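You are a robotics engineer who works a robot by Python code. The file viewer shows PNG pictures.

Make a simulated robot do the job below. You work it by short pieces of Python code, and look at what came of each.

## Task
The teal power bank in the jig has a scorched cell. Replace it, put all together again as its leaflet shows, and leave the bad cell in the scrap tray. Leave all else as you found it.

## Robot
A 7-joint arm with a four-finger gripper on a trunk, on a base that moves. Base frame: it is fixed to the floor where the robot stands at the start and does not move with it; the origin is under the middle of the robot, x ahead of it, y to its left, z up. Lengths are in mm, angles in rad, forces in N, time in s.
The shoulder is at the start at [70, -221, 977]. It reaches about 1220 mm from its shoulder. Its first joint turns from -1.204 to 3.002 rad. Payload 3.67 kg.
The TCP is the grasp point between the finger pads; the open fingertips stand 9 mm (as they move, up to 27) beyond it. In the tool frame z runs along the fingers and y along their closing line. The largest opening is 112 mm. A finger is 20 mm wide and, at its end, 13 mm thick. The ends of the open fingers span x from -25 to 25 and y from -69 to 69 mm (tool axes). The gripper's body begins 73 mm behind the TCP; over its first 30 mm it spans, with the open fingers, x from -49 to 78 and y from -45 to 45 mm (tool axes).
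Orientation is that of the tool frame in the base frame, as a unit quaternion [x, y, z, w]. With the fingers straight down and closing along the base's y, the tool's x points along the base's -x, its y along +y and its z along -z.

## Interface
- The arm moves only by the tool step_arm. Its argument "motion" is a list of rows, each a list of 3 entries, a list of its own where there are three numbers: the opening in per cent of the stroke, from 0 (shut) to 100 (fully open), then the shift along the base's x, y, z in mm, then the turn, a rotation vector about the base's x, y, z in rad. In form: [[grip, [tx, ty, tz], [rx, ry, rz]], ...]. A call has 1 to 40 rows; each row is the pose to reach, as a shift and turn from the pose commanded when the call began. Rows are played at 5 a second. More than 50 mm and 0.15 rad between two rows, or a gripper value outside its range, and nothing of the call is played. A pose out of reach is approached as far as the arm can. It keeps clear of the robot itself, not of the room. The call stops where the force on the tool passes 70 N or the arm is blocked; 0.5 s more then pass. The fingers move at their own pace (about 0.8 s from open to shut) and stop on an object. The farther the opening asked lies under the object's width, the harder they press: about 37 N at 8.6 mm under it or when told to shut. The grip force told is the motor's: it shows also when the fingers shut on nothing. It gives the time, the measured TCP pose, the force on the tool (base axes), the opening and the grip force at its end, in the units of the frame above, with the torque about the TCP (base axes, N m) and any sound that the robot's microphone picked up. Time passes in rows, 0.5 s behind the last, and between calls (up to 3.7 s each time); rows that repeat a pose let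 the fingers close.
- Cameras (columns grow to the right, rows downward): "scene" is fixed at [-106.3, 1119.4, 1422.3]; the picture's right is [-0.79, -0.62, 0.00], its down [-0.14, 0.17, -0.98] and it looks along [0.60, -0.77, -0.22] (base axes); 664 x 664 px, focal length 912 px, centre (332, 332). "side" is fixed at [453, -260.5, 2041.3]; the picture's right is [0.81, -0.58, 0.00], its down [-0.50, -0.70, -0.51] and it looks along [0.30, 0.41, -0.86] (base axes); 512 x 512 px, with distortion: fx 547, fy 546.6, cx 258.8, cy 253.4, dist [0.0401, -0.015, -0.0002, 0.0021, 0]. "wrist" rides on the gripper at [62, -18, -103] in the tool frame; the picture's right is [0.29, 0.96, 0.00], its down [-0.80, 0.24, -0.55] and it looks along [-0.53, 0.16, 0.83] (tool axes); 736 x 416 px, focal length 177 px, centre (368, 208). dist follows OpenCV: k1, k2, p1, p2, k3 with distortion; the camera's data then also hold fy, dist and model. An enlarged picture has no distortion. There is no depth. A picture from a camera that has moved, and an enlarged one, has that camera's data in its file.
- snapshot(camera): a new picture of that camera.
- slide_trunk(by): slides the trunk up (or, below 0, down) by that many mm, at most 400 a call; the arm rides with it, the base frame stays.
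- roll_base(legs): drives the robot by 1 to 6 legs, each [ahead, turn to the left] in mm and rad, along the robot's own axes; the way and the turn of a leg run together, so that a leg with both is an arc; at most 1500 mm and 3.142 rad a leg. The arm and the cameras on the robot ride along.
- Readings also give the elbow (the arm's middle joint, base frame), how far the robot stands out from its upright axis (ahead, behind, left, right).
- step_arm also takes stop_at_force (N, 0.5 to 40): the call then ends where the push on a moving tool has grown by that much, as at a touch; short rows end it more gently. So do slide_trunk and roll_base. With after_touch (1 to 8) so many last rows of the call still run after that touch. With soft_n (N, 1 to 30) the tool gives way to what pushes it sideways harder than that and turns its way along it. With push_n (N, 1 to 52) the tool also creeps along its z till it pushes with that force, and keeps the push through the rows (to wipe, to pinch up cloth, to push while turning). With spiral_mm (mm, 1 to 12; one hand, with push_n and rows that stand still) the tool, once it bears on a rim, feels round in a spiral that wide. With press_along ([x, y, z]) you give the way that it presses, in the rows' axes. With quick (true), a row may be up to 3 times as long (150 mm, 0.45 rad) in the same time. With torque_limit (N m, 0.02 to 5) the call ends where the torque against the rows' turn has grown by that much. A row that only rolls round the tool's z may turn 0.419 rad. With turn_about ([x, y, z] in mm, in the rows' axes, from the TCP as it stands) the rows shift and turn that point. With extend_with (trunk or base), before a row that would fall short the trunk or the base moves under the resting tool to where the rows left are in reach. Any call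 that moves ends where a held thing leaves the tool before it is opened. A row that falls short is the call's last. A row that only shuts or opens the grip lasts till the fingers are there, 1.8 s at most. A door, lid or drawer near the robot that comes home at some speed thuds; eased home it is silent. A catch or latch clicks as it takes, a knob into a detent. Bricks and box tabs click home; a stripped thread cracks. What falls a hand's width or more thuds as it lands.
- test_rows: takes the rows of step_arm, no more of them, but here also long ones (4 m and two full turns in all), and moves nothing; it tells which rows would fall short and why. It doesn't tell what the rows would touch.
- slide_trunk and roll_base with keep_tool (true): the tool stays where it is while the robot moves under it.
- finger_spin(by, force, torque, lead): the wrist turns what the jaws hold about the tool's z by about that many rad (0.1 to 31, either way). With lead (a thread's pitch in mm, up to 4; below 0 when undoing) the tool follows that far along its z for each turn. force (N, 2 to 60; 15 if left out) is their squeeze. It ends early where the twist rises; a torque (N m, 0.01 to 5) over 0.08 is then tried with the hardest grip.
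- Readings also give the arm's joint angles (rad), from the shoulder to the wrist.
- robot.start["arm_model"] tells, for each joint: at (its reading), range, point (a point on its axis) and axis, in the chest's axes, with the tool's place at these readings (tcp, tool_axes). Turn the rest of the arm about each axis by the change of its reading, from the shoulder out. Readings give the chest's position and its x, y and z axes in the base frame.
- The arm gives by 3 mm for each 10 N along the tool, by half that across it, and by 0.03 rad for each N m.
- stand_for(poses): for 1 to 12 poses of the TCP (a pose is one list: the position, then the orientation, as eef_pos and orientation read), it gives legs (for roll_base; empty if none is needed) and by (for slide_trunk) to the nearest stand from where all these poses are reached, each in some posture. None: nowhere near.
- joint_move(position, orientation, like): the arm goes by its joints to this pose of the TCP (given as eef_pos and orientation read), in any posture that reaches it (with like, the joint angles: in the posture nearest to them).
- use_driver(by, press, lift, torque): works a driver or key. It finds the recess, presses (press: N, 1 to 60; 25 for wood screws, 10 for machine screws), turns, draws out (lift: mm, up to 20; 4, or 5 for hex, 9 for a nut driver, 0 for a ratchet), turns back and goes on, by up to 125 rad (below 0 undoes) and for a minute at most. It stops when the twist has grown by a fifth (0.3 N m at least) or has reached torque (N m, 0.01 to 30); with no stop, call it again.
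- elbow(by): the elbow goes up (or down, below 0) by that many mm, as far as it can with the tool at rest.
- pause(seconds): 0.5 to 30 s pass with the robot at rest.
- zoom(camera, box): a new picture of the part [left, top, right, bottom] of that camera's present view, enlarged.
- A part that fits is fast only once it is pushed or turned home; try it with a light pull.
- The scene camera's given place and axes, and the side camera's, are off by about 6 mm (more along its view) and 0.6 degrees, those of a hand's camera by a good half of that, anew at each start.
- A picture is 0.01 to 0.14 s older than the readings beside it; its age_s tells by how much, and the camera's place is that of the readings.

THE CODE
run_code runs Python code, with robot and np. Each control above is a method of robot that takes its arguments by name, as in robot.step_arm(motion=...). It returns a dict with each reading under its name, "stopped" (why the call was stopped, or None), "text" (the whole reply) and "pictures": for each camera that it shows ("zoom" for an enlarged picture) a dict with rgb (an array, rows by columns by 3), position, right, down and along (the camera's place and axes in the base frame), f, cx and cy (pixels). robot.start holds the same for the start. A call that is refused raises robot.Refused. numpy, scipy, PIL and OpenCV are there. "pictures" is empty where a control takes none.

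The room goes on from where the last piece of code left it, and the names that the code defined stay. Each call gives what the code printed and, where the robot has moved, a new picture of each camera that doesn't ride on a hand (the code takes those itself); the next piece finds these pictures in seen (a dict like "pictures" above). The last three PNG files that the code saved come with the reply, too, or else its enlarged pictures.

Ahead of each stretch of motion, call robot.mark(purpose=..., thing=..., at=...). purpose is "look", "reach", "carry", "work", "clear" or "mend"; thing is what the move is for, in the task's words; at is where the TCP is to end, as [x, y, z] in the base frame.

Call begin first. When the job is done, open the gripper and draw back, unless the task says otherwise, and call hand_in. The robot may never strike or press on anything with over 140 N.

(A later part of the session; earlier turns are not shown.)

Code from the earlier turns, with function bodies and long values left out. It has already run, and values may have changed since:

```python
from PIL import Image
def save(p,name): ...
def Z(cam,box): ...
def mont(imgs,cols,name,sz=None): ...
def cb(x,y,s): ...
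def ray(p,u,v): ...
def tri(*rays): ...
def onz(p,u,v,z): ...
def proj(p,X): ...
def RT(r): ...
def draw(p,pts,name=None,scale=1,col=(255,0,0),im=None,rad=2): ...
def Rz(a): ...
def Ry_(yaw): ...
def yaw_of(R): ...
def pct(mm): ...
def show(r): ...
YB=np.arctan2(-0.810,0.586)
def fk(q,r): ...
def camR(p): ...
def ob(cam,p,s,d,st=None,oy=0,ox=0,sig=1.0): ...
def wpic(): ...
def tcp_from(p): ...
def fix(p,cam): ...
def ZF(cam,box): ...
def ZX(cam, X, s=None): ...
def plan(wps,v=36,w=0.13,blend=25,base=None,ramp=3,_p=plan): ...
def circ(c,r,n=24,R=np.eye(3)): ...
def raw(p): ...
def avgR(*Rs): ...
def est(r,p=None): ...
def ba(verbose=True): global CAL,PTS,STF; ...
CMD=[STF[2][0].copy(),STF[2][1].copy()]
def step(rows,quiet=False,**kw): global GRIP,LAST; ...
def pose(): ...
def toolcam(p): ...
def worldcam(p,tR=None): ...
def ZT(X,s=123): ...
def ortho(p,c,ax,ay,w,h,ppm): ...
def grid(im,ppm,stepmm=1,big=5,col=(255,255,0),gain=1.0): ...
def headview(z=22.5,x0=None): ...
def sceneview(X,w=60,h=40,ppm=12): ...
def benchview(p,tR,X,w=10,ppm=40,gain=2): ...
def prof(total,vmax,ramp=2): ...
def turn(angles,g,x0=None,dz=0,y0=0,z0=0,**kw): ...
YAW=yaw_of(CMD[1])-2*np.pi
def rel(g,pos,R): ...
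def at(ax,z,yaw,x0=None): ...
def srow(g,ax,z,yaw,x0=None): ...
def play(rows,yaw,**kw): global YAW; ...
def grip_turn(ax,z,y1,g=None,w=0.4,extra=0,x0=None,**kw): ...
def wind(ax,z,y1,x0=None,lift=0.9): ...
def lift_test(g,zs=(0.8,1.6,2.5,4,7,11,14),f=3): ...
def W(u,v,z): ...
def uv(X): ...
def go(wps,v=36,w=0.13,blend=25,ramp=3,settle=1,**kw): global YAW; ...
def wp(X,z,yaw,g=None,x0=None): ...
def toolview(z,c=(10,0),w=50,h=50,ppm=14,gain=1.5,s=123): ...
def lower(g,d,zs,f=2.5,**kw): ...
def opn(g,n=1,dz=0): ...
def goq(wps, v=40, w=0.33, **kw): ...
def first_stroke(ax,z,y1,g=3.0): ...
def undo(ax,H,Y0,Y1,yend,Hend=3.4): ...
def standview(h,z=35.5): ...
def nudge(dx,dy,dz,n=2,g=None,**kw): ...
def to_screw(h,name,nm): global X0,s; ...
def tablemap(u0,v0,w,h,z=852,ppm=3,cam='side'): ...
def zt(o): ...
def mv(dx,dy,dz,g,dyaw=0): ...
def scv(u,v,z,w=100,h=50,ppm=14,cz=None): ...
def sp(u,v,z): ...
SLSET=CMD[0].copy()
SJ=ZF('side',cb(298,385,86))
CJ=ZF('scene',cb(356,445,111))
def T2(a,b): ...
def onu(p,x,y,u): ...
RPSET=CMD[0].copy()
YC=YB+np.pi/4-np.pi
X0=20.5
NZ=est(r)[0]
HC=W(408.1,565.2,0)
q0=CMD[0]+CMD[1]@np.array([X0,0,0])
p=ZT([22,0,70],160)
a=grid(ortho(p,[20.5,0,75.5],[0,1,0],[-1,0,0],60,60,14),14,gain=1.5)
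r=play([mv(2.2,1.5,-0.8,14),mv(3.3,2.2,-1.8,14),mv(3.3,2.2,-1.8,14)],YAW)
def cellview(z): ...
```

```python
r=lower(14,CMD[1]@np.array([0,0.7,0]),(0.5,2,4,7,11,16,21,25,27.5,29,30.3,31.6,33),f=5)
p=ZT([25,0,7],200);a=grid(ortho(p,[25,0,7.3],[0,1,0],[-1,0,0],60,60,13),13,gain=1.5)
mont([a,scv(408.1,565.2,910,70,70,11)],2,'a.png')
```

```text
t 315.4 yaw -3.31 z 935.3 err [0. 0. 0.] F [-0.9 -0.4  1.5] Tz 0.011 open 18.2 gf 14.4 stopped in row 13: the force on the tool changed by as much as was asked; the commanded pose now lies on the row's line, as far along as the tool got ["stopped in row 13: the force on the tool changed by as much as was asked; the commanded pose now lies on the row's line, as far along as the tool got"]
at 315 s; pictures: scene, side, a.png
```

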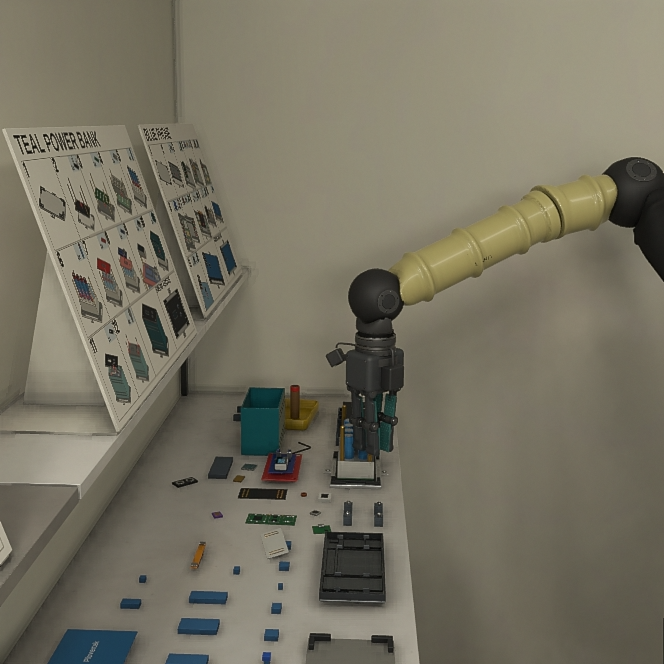

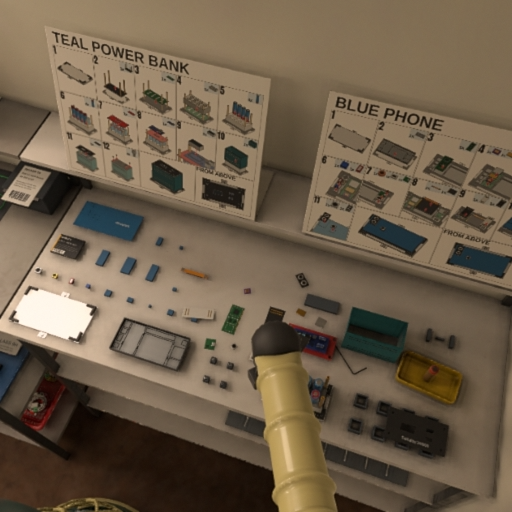

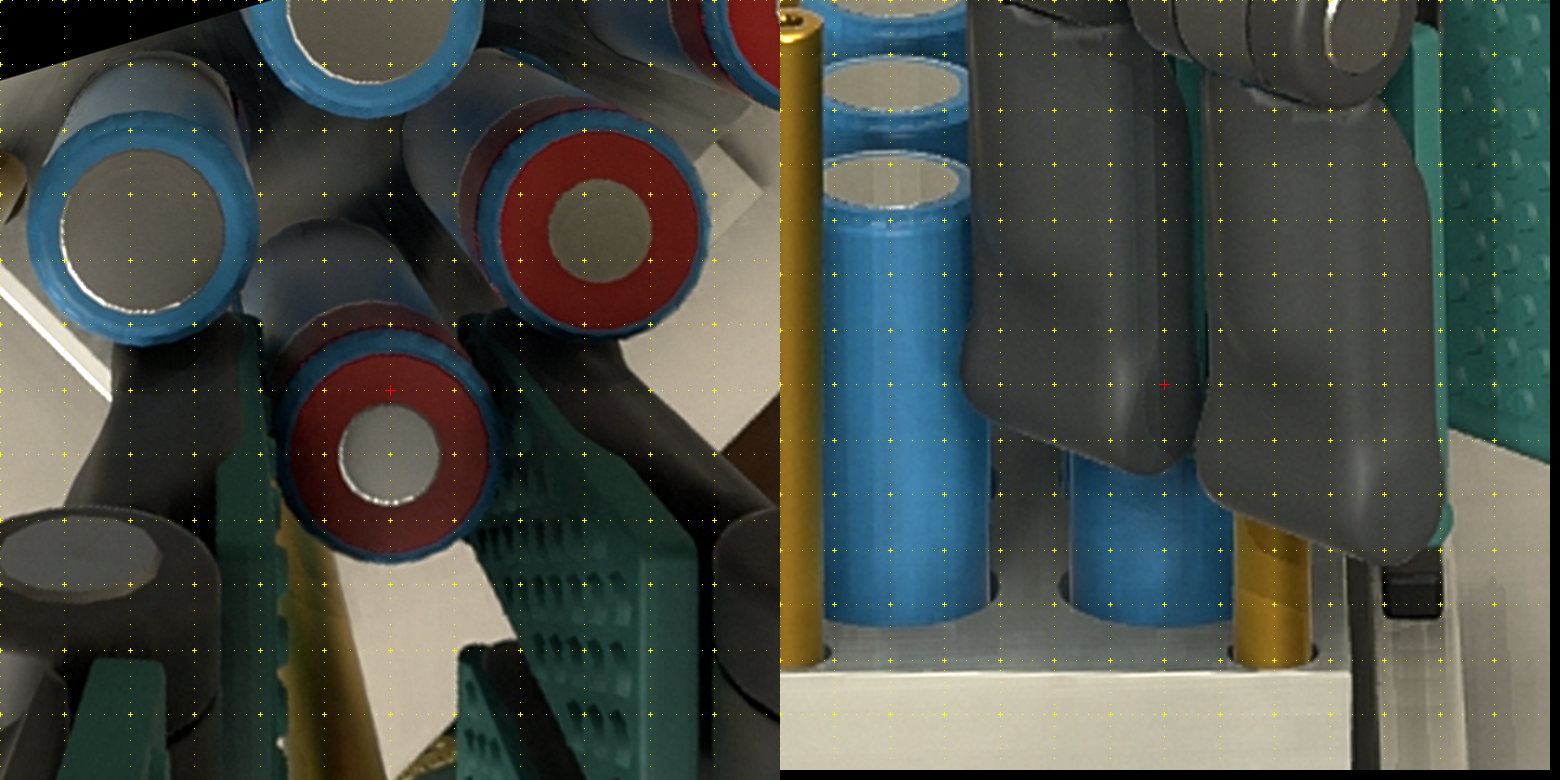

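```python
robot.mark(purpose='clear',thing='new cell',at=(CMD[0]+[0,0,55]).tolist())
opn(26,1,0)
q0=CMD[0]+CMD[1]@np.array([X0,0,0])
RPc=RPSET.copy()
robot.mark(purpose='reach',thing='red board with blue board and display',at=RPc.tolist())
q1=RPc+Ry_(YB)@np.array([X0,0,0])
r=goq([(q0,992,YC,26),(W(412,650,0),995,-1.6,55),(q1,960,YB,66),(q1,880.5,YB,66)],blend=14,w=0.3,v=36)
X0=0
Image.fromarray(toolview(880.5-859.7,(0,0),100,150,6,s=400)).save('a.png')
Image.fromarray(scv(414,699,860,110,60,12)).save('b.png')
Image.fromarray(scv(420,578,925,80,70,14)).save('c.png')
```

```text
t 316.6 yaw -3.31 z 935.3 err [0.69 0.03 0.15] F [0.7 0.  0.4] Tz -0.012 open 25.9 gf 0.1  
t 320.0 yaw -0.94 z 880.5 err [-0.24 -0.72 -2.71] F [0.3 0.3 0.6] Tz -0.041 open 65.6 gf 0.1
at 320 s; pictures: scene, side, a.png, b.png, c.png
```

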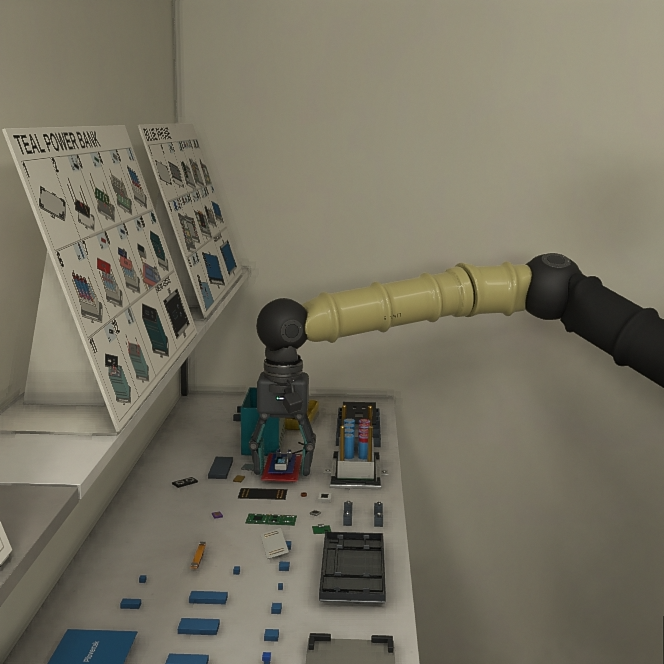

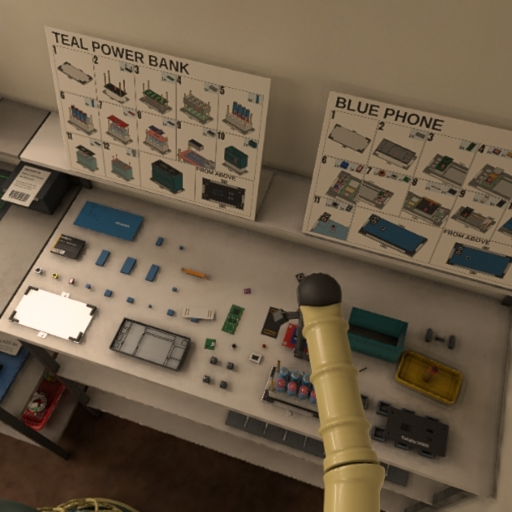

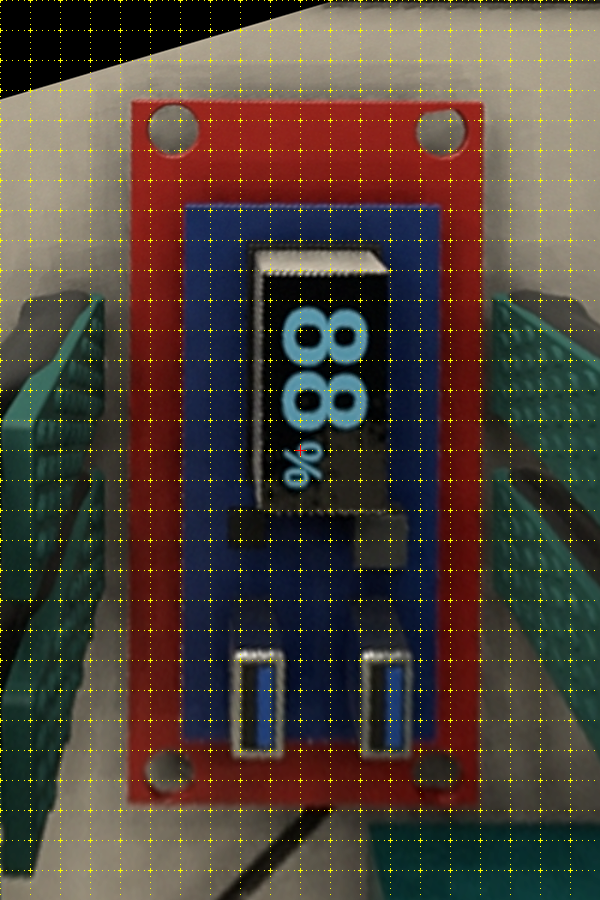

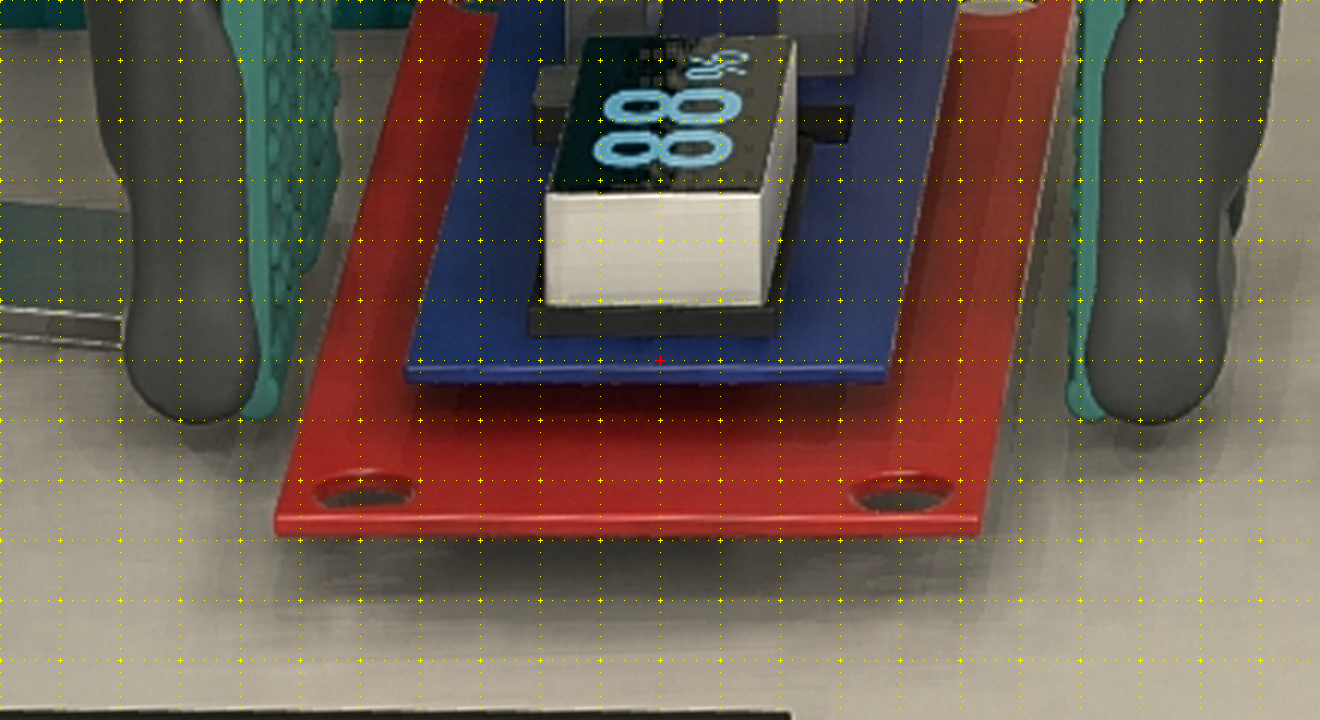

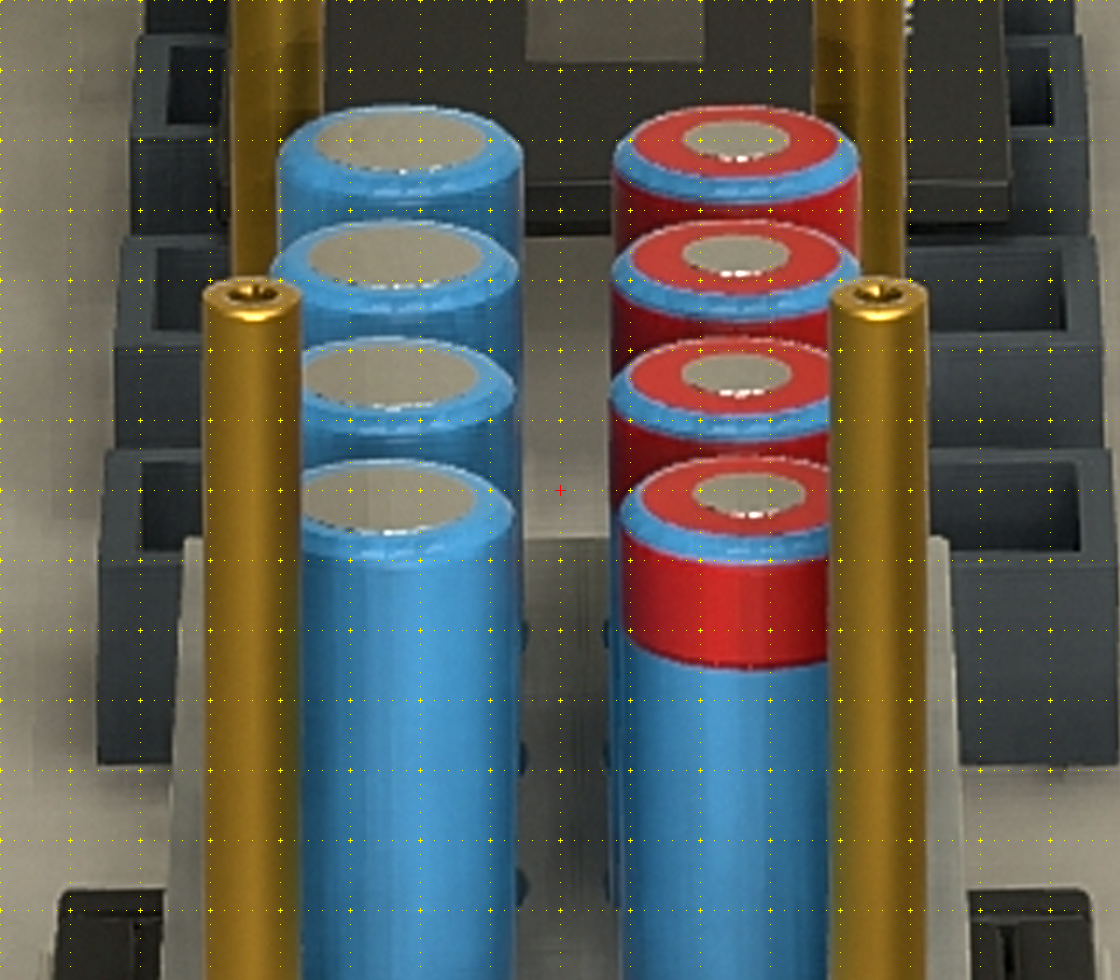

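```python
r=play([mv(0,0.7,1.0,61,-0.006),mv(0,0.7,1.2,53.5,-0.006),mv(0,0.7,1.2,53.5,-0.006)],YAW-0.006)
print(est(r)[0])
PC=W(445.0,577.7,0)
robot.mark(purpose='carry',thing='red board with blue board and display',at=[PC[0],PC[1],950.3])
p0=CMD[0].copy()
r=go([wp(p0,940,YAW),wp(W(441,685,0),985,YB),wp(PC,988,YB),wp(PC,974,YB)],blend=16,settle=1)
def boardview(z):
    a=[]
    for x in(52.8,-52.8):
        p=ZT([x,0,z],200 if x>0 else 123);a.append(grid(ortho(p,[x,0,z],[0,1,0],[-1,0,0],72,24,20),20,gain=1.5))
    mont(a,1,'a.png')
boardview(20.3)
Image.fromarray(scv(392.2,577.7,950,72,30,20)).save('b.png')
```

```text
t 320.9 yaw -0.95 z 881.7 err [ 0.64 -0.18 -1.81] F [-0.6 -0.7 -0.2] Tz 0.030 open 57.9 gf 14.0  
[824.94  54.07 879.89]
t 323.3 yaw -0.94 z 974.0 err [-0.47  0.25  0.88] F [-0.3  1.1 -1. ] Tz 0.010 open 57.9 gf 14.2
at 323 s; pictures: scene, side, a.png, b.png
```

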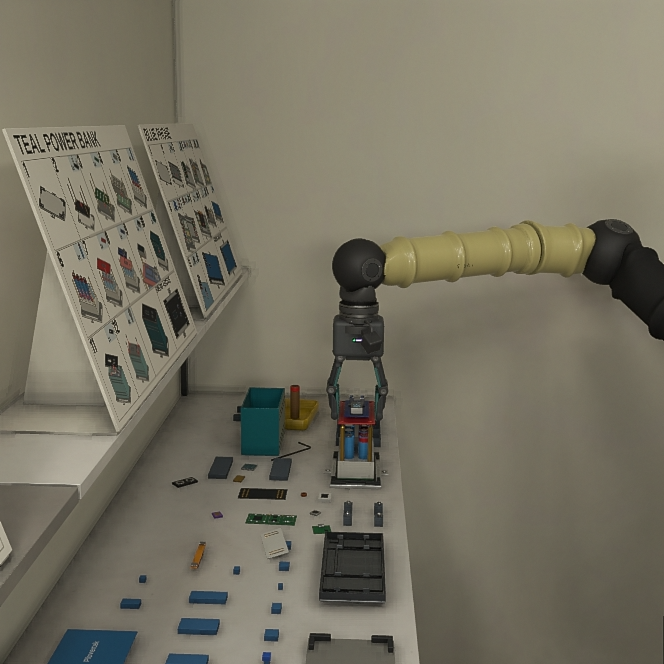

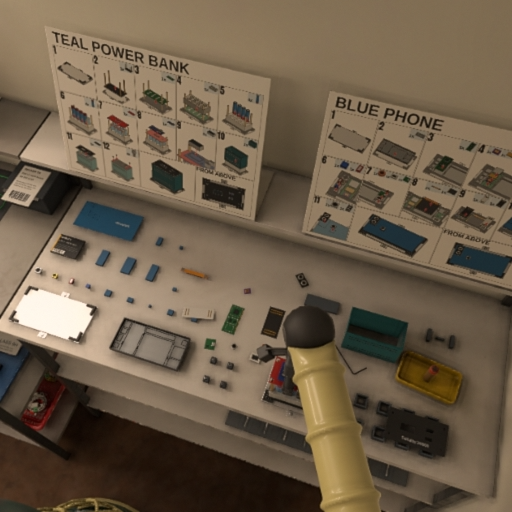

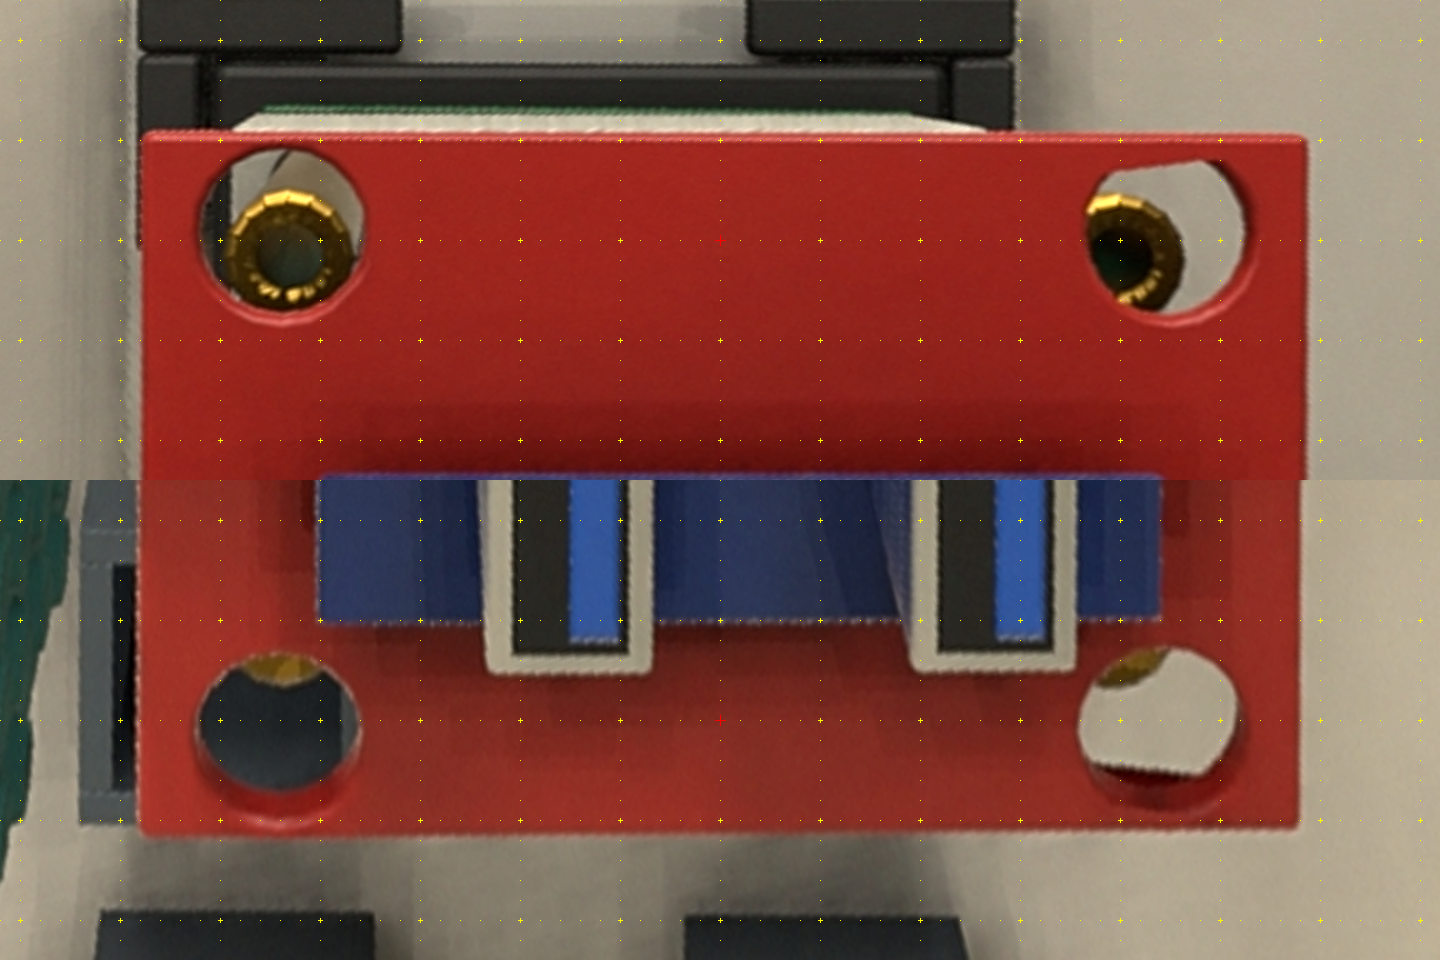

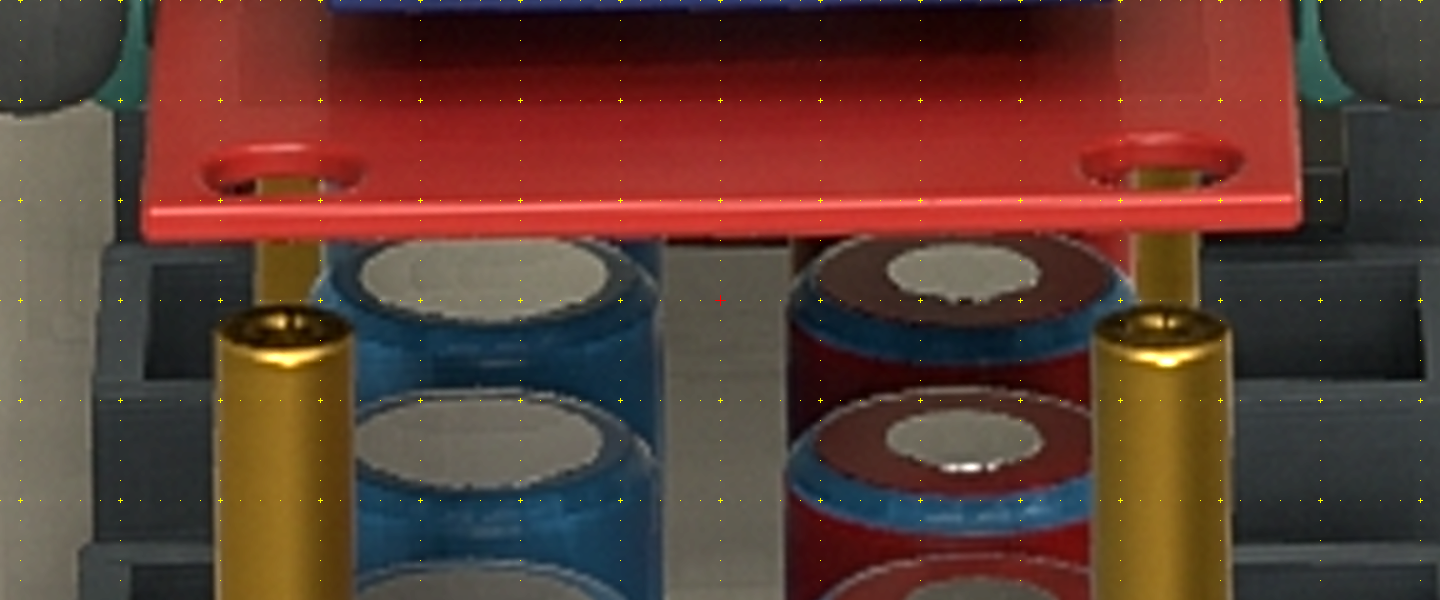

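```python
r=play([mv(-1.5,0,-3,53.5),mv(-1.5,0,-5,53.5),mv(-1.5,0,-5,53.5)],YAW)
boardview(20.3)
Image.fromarray(scv(392.2,577.7,950,72,30,20)).save('b.png')
```

```text
t 323.9 yaw -0.94 z 969.0 err [ 0.1   1.1  -0.16] F [ 0.   0.3 -1. ] Tz 0.000 open 57.9 gf 14.2
at 324 s; pictures: scene, side, a.png, b.png
```

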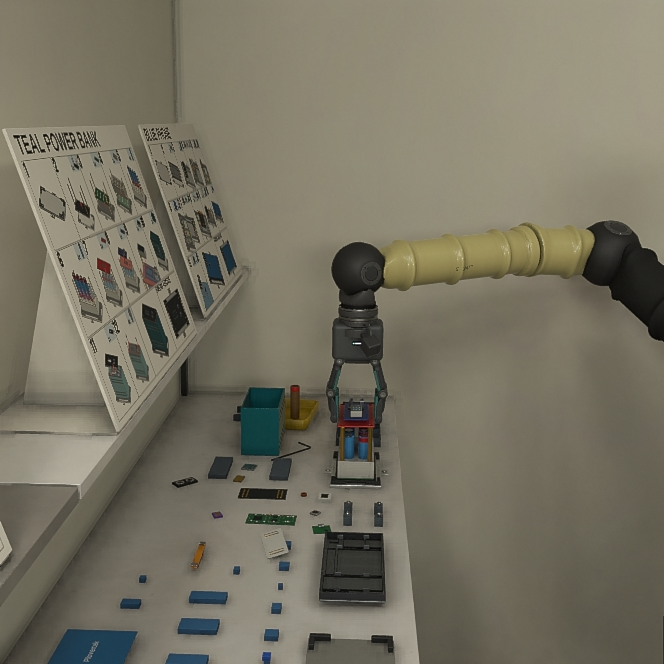

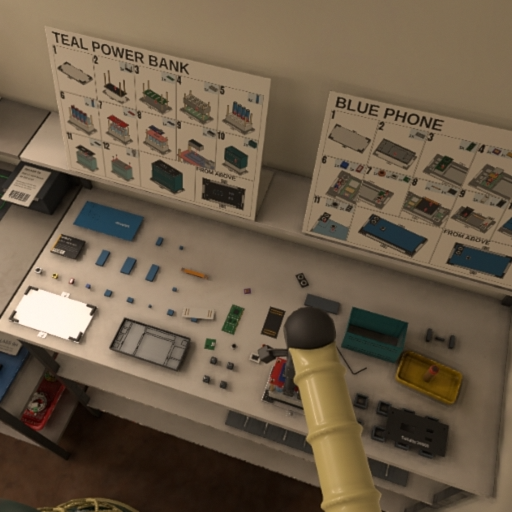

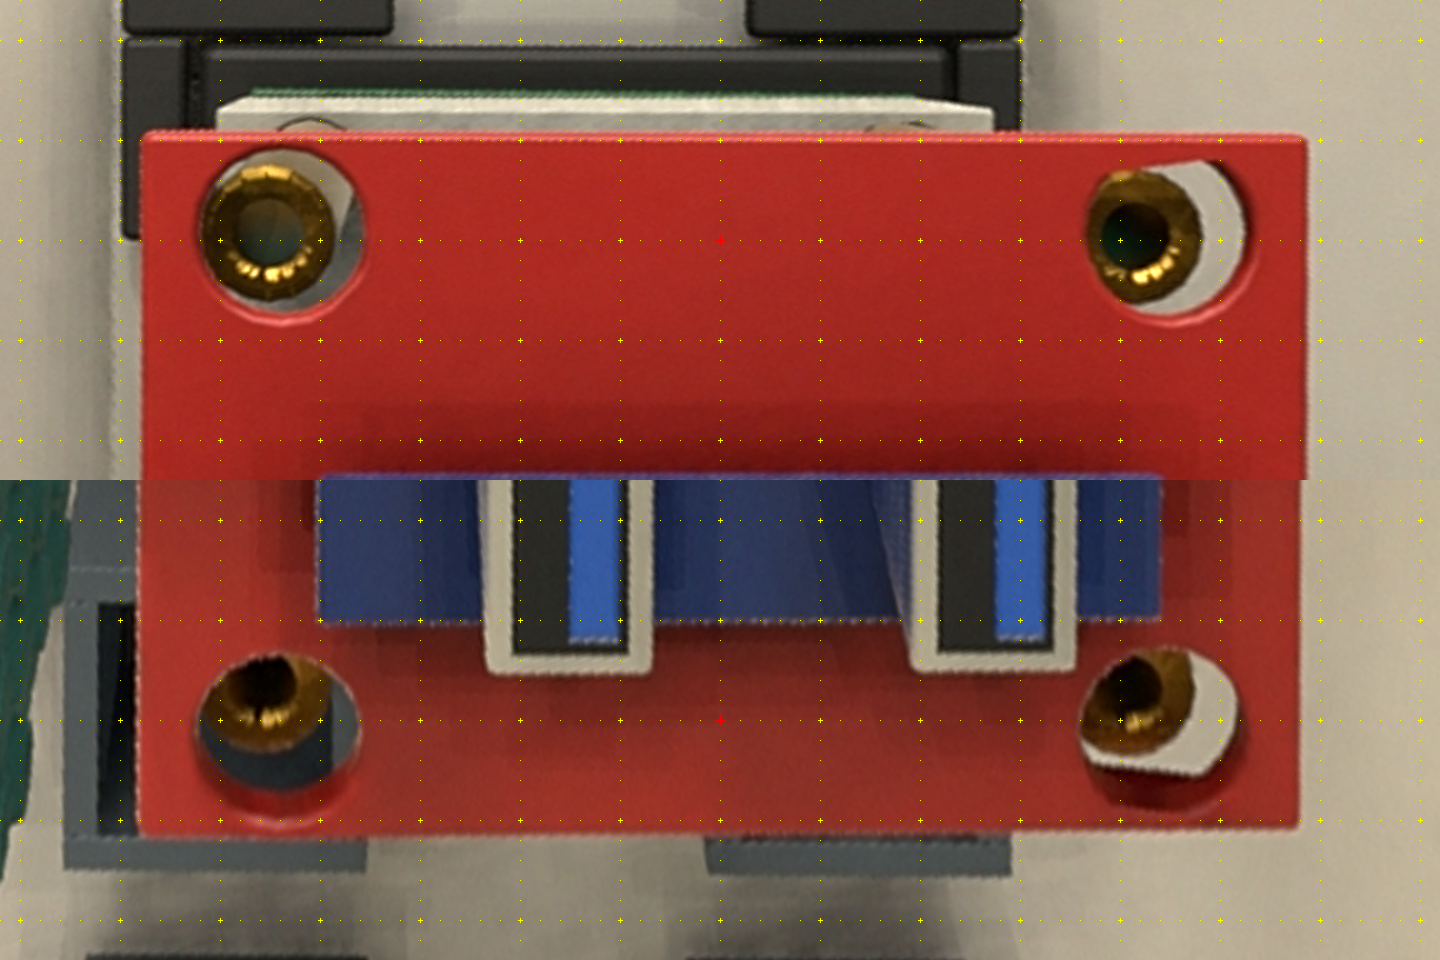

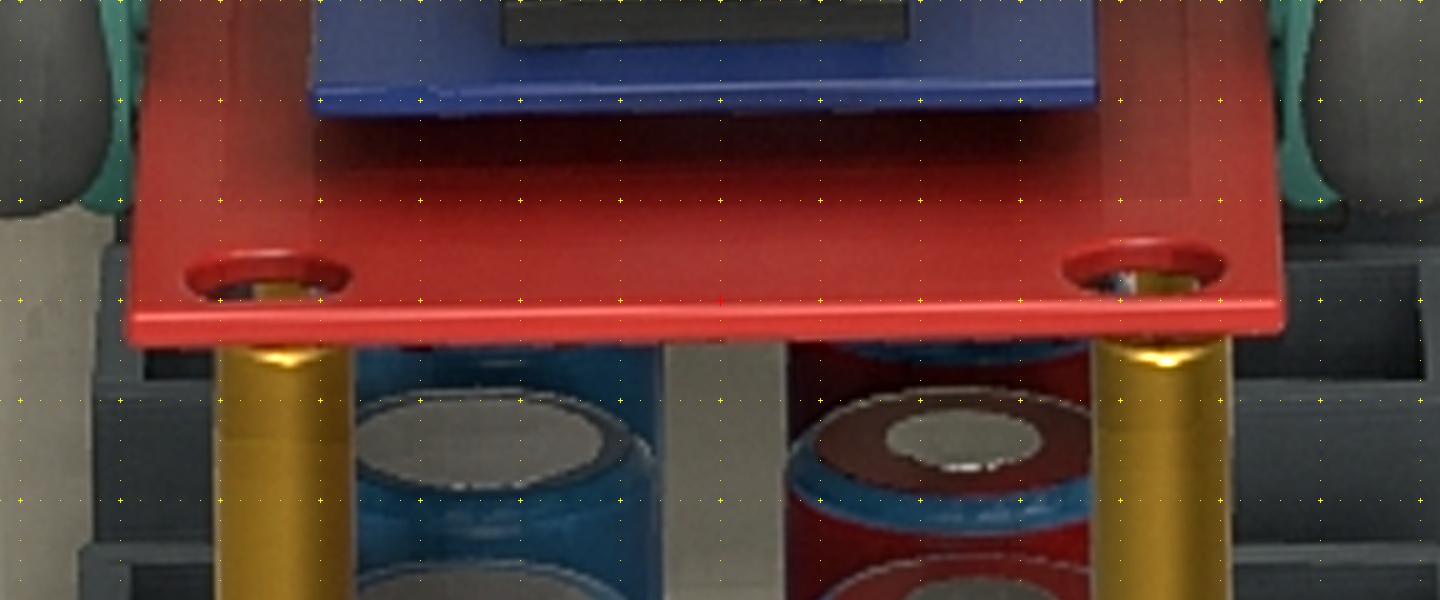

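```python
z0=CMD[0][2]
r=lower(53.5,CMD[1]@np.array([0,-0.85,0]),(0.2,1.2,2.4,4,7,11,15,18,19.5,20.8,22,23.2),f=5)
print(z0-CMD[0][2])
boardview(18.5)
Image.fromarray(scv(392.2,577.7,935,72,40,20)).save('b.png')
```

```text
t 326.8 yaw -0.94 z 949.7 err [0. 0. 0.] F [-2.1 -2.1  1.5] Tz -0.100 open 57.9 gf 14.0 stopped in row 12: the force on the tool changed by as much as was asked; the commanded pose now lies on the row's line, as far along as the tool got ["stopped in row 12: the force on the tool changed by as much as was asked; the commanded pose now lies on the row's line, as far along as the tool got"]
19.347957505798263
at 327 s; pictures: scene, side, a.png, b.png
```

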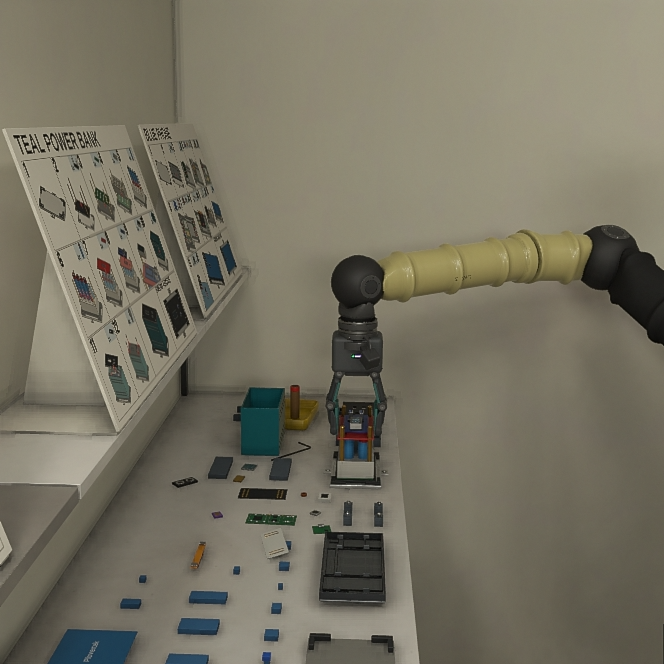

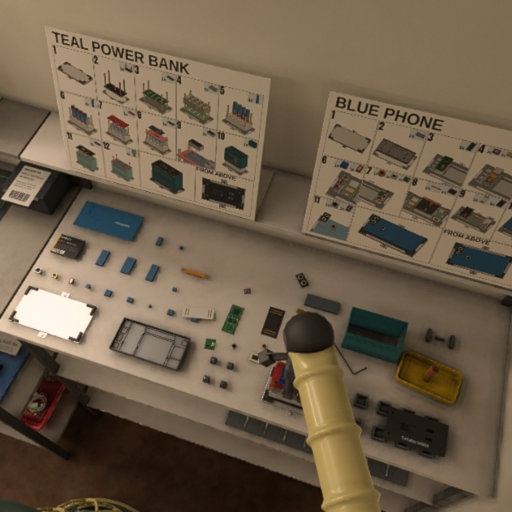

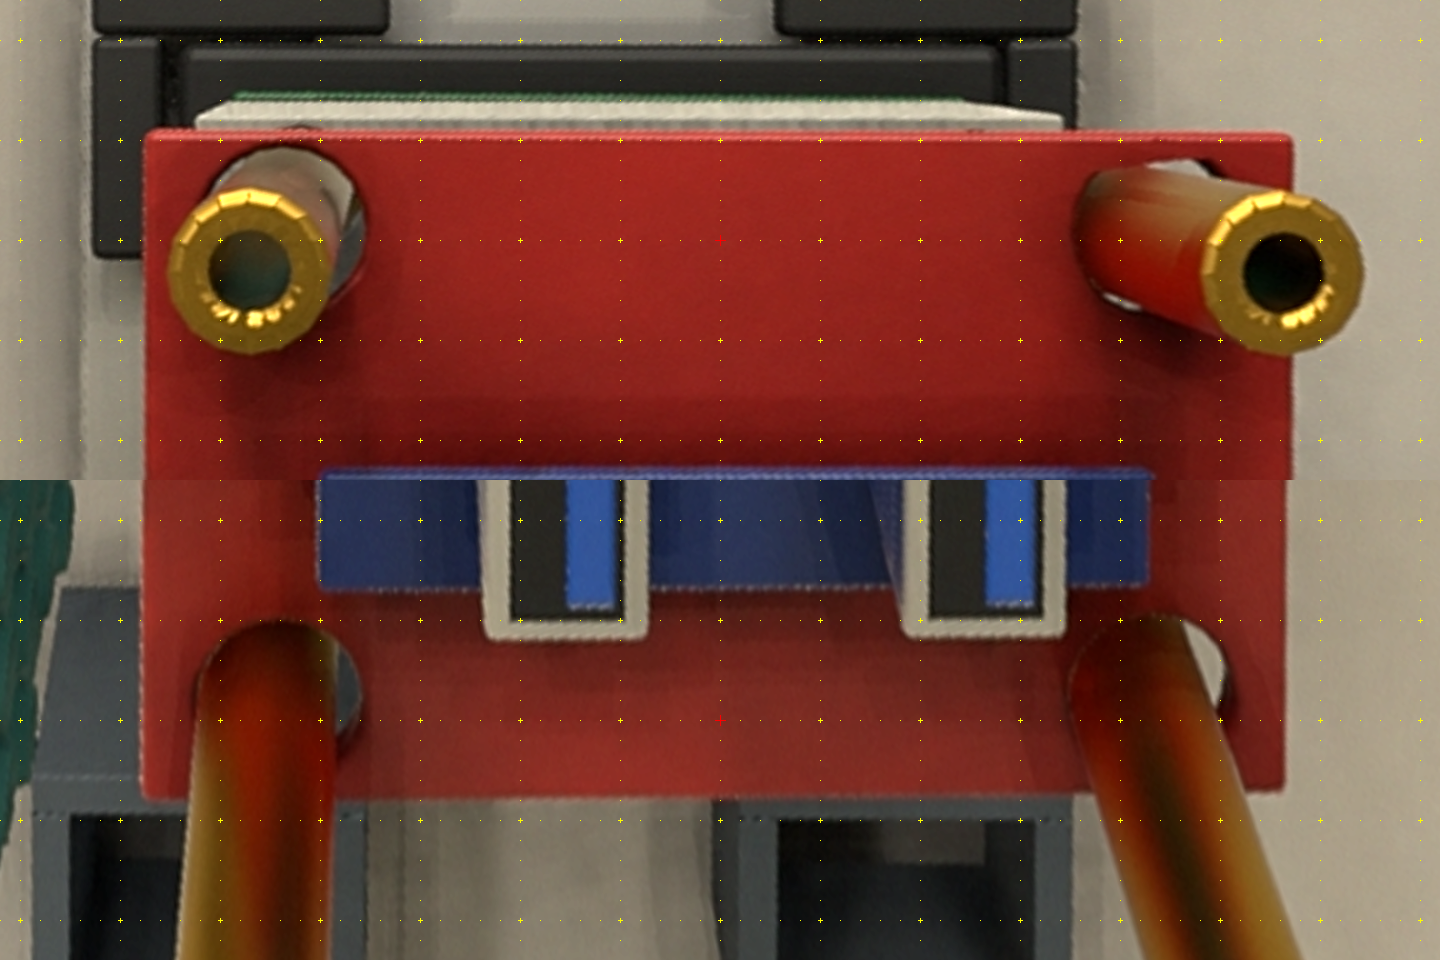

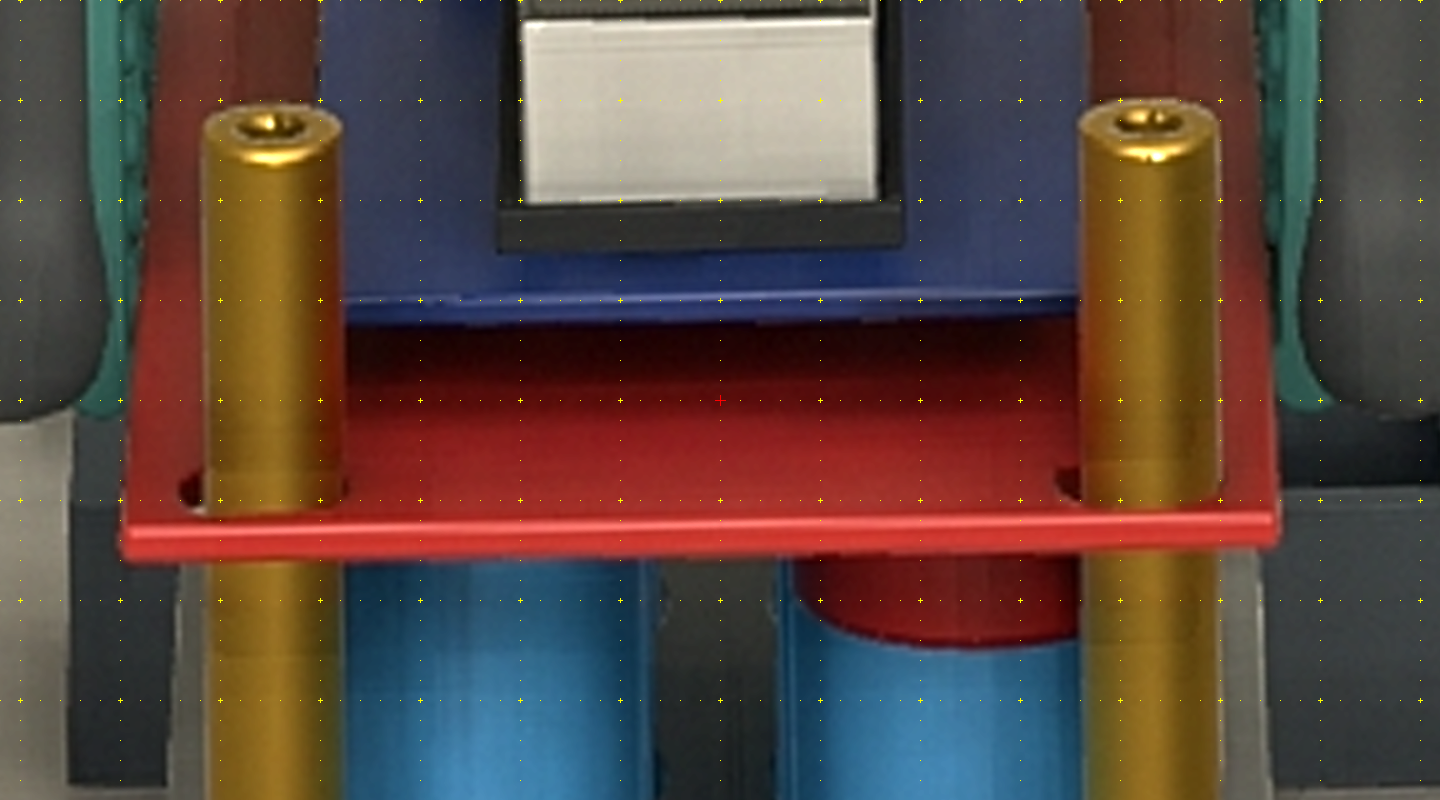

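```python
robot.mark(purpose='work',thing='red board with blue board and display',at=(CMD[0]-[0,0,1.5]).tolist())
r=play([mv(0,-0.7,-0.8,53.5),mv(0,-0.7,-1.6,53.5),mv(0,-0.7,-1.6,53.5)],YAW)
robot.mark(purpose='clear',thing='red board with blue board and display',at=(CMD[0]+[0,0,40]).tolist())
r=play([mv(0,0,1,66)],YAW)
p0=CMD[0].copy()
robot.mark(purpose='reach',thing='teal sleeve',at=SLSET.tolist())
r=go([wp(p0,990,YB,70),wp(W(520,680,0),992,YB,76),wp(SLSET,982,YB,78),wp(SLSET,940,YB,77)],blend=16,settle=1)
SK=ZF('side',cb(298,385,86));CK=ZF('scene',cb(356,445,111))
mont([CJ,CK,SJ,SK],2,'a.png',800)
Image.fromarray(toolview(940-937.9,(0,0),110,150,6,s=420)).save('b.png')
```

```text
t 327.4 yaw -0.94 z 948.1 err [ 0.24 -0.17  1.3 ] F [-0.6 -0.5  2.6] Tz -0.060 open 57.9 gf 14.7  
t 328.3 yaw -0.94 z 949.1 err [ 0.1  -0.45  0.13] F [-0.9  0.6 -0.3] Tz 0.010 open 66.4 gf 0.0  
t 331.0 yaw -0.94 z 940.0 err [-1.28 -1.4  -2.05] F [-0.3  0.1 -0.2] Tz 0.030 open 77.5 gf 0.0
at 331 s; pictures: scene, side, a.png, b.png
```

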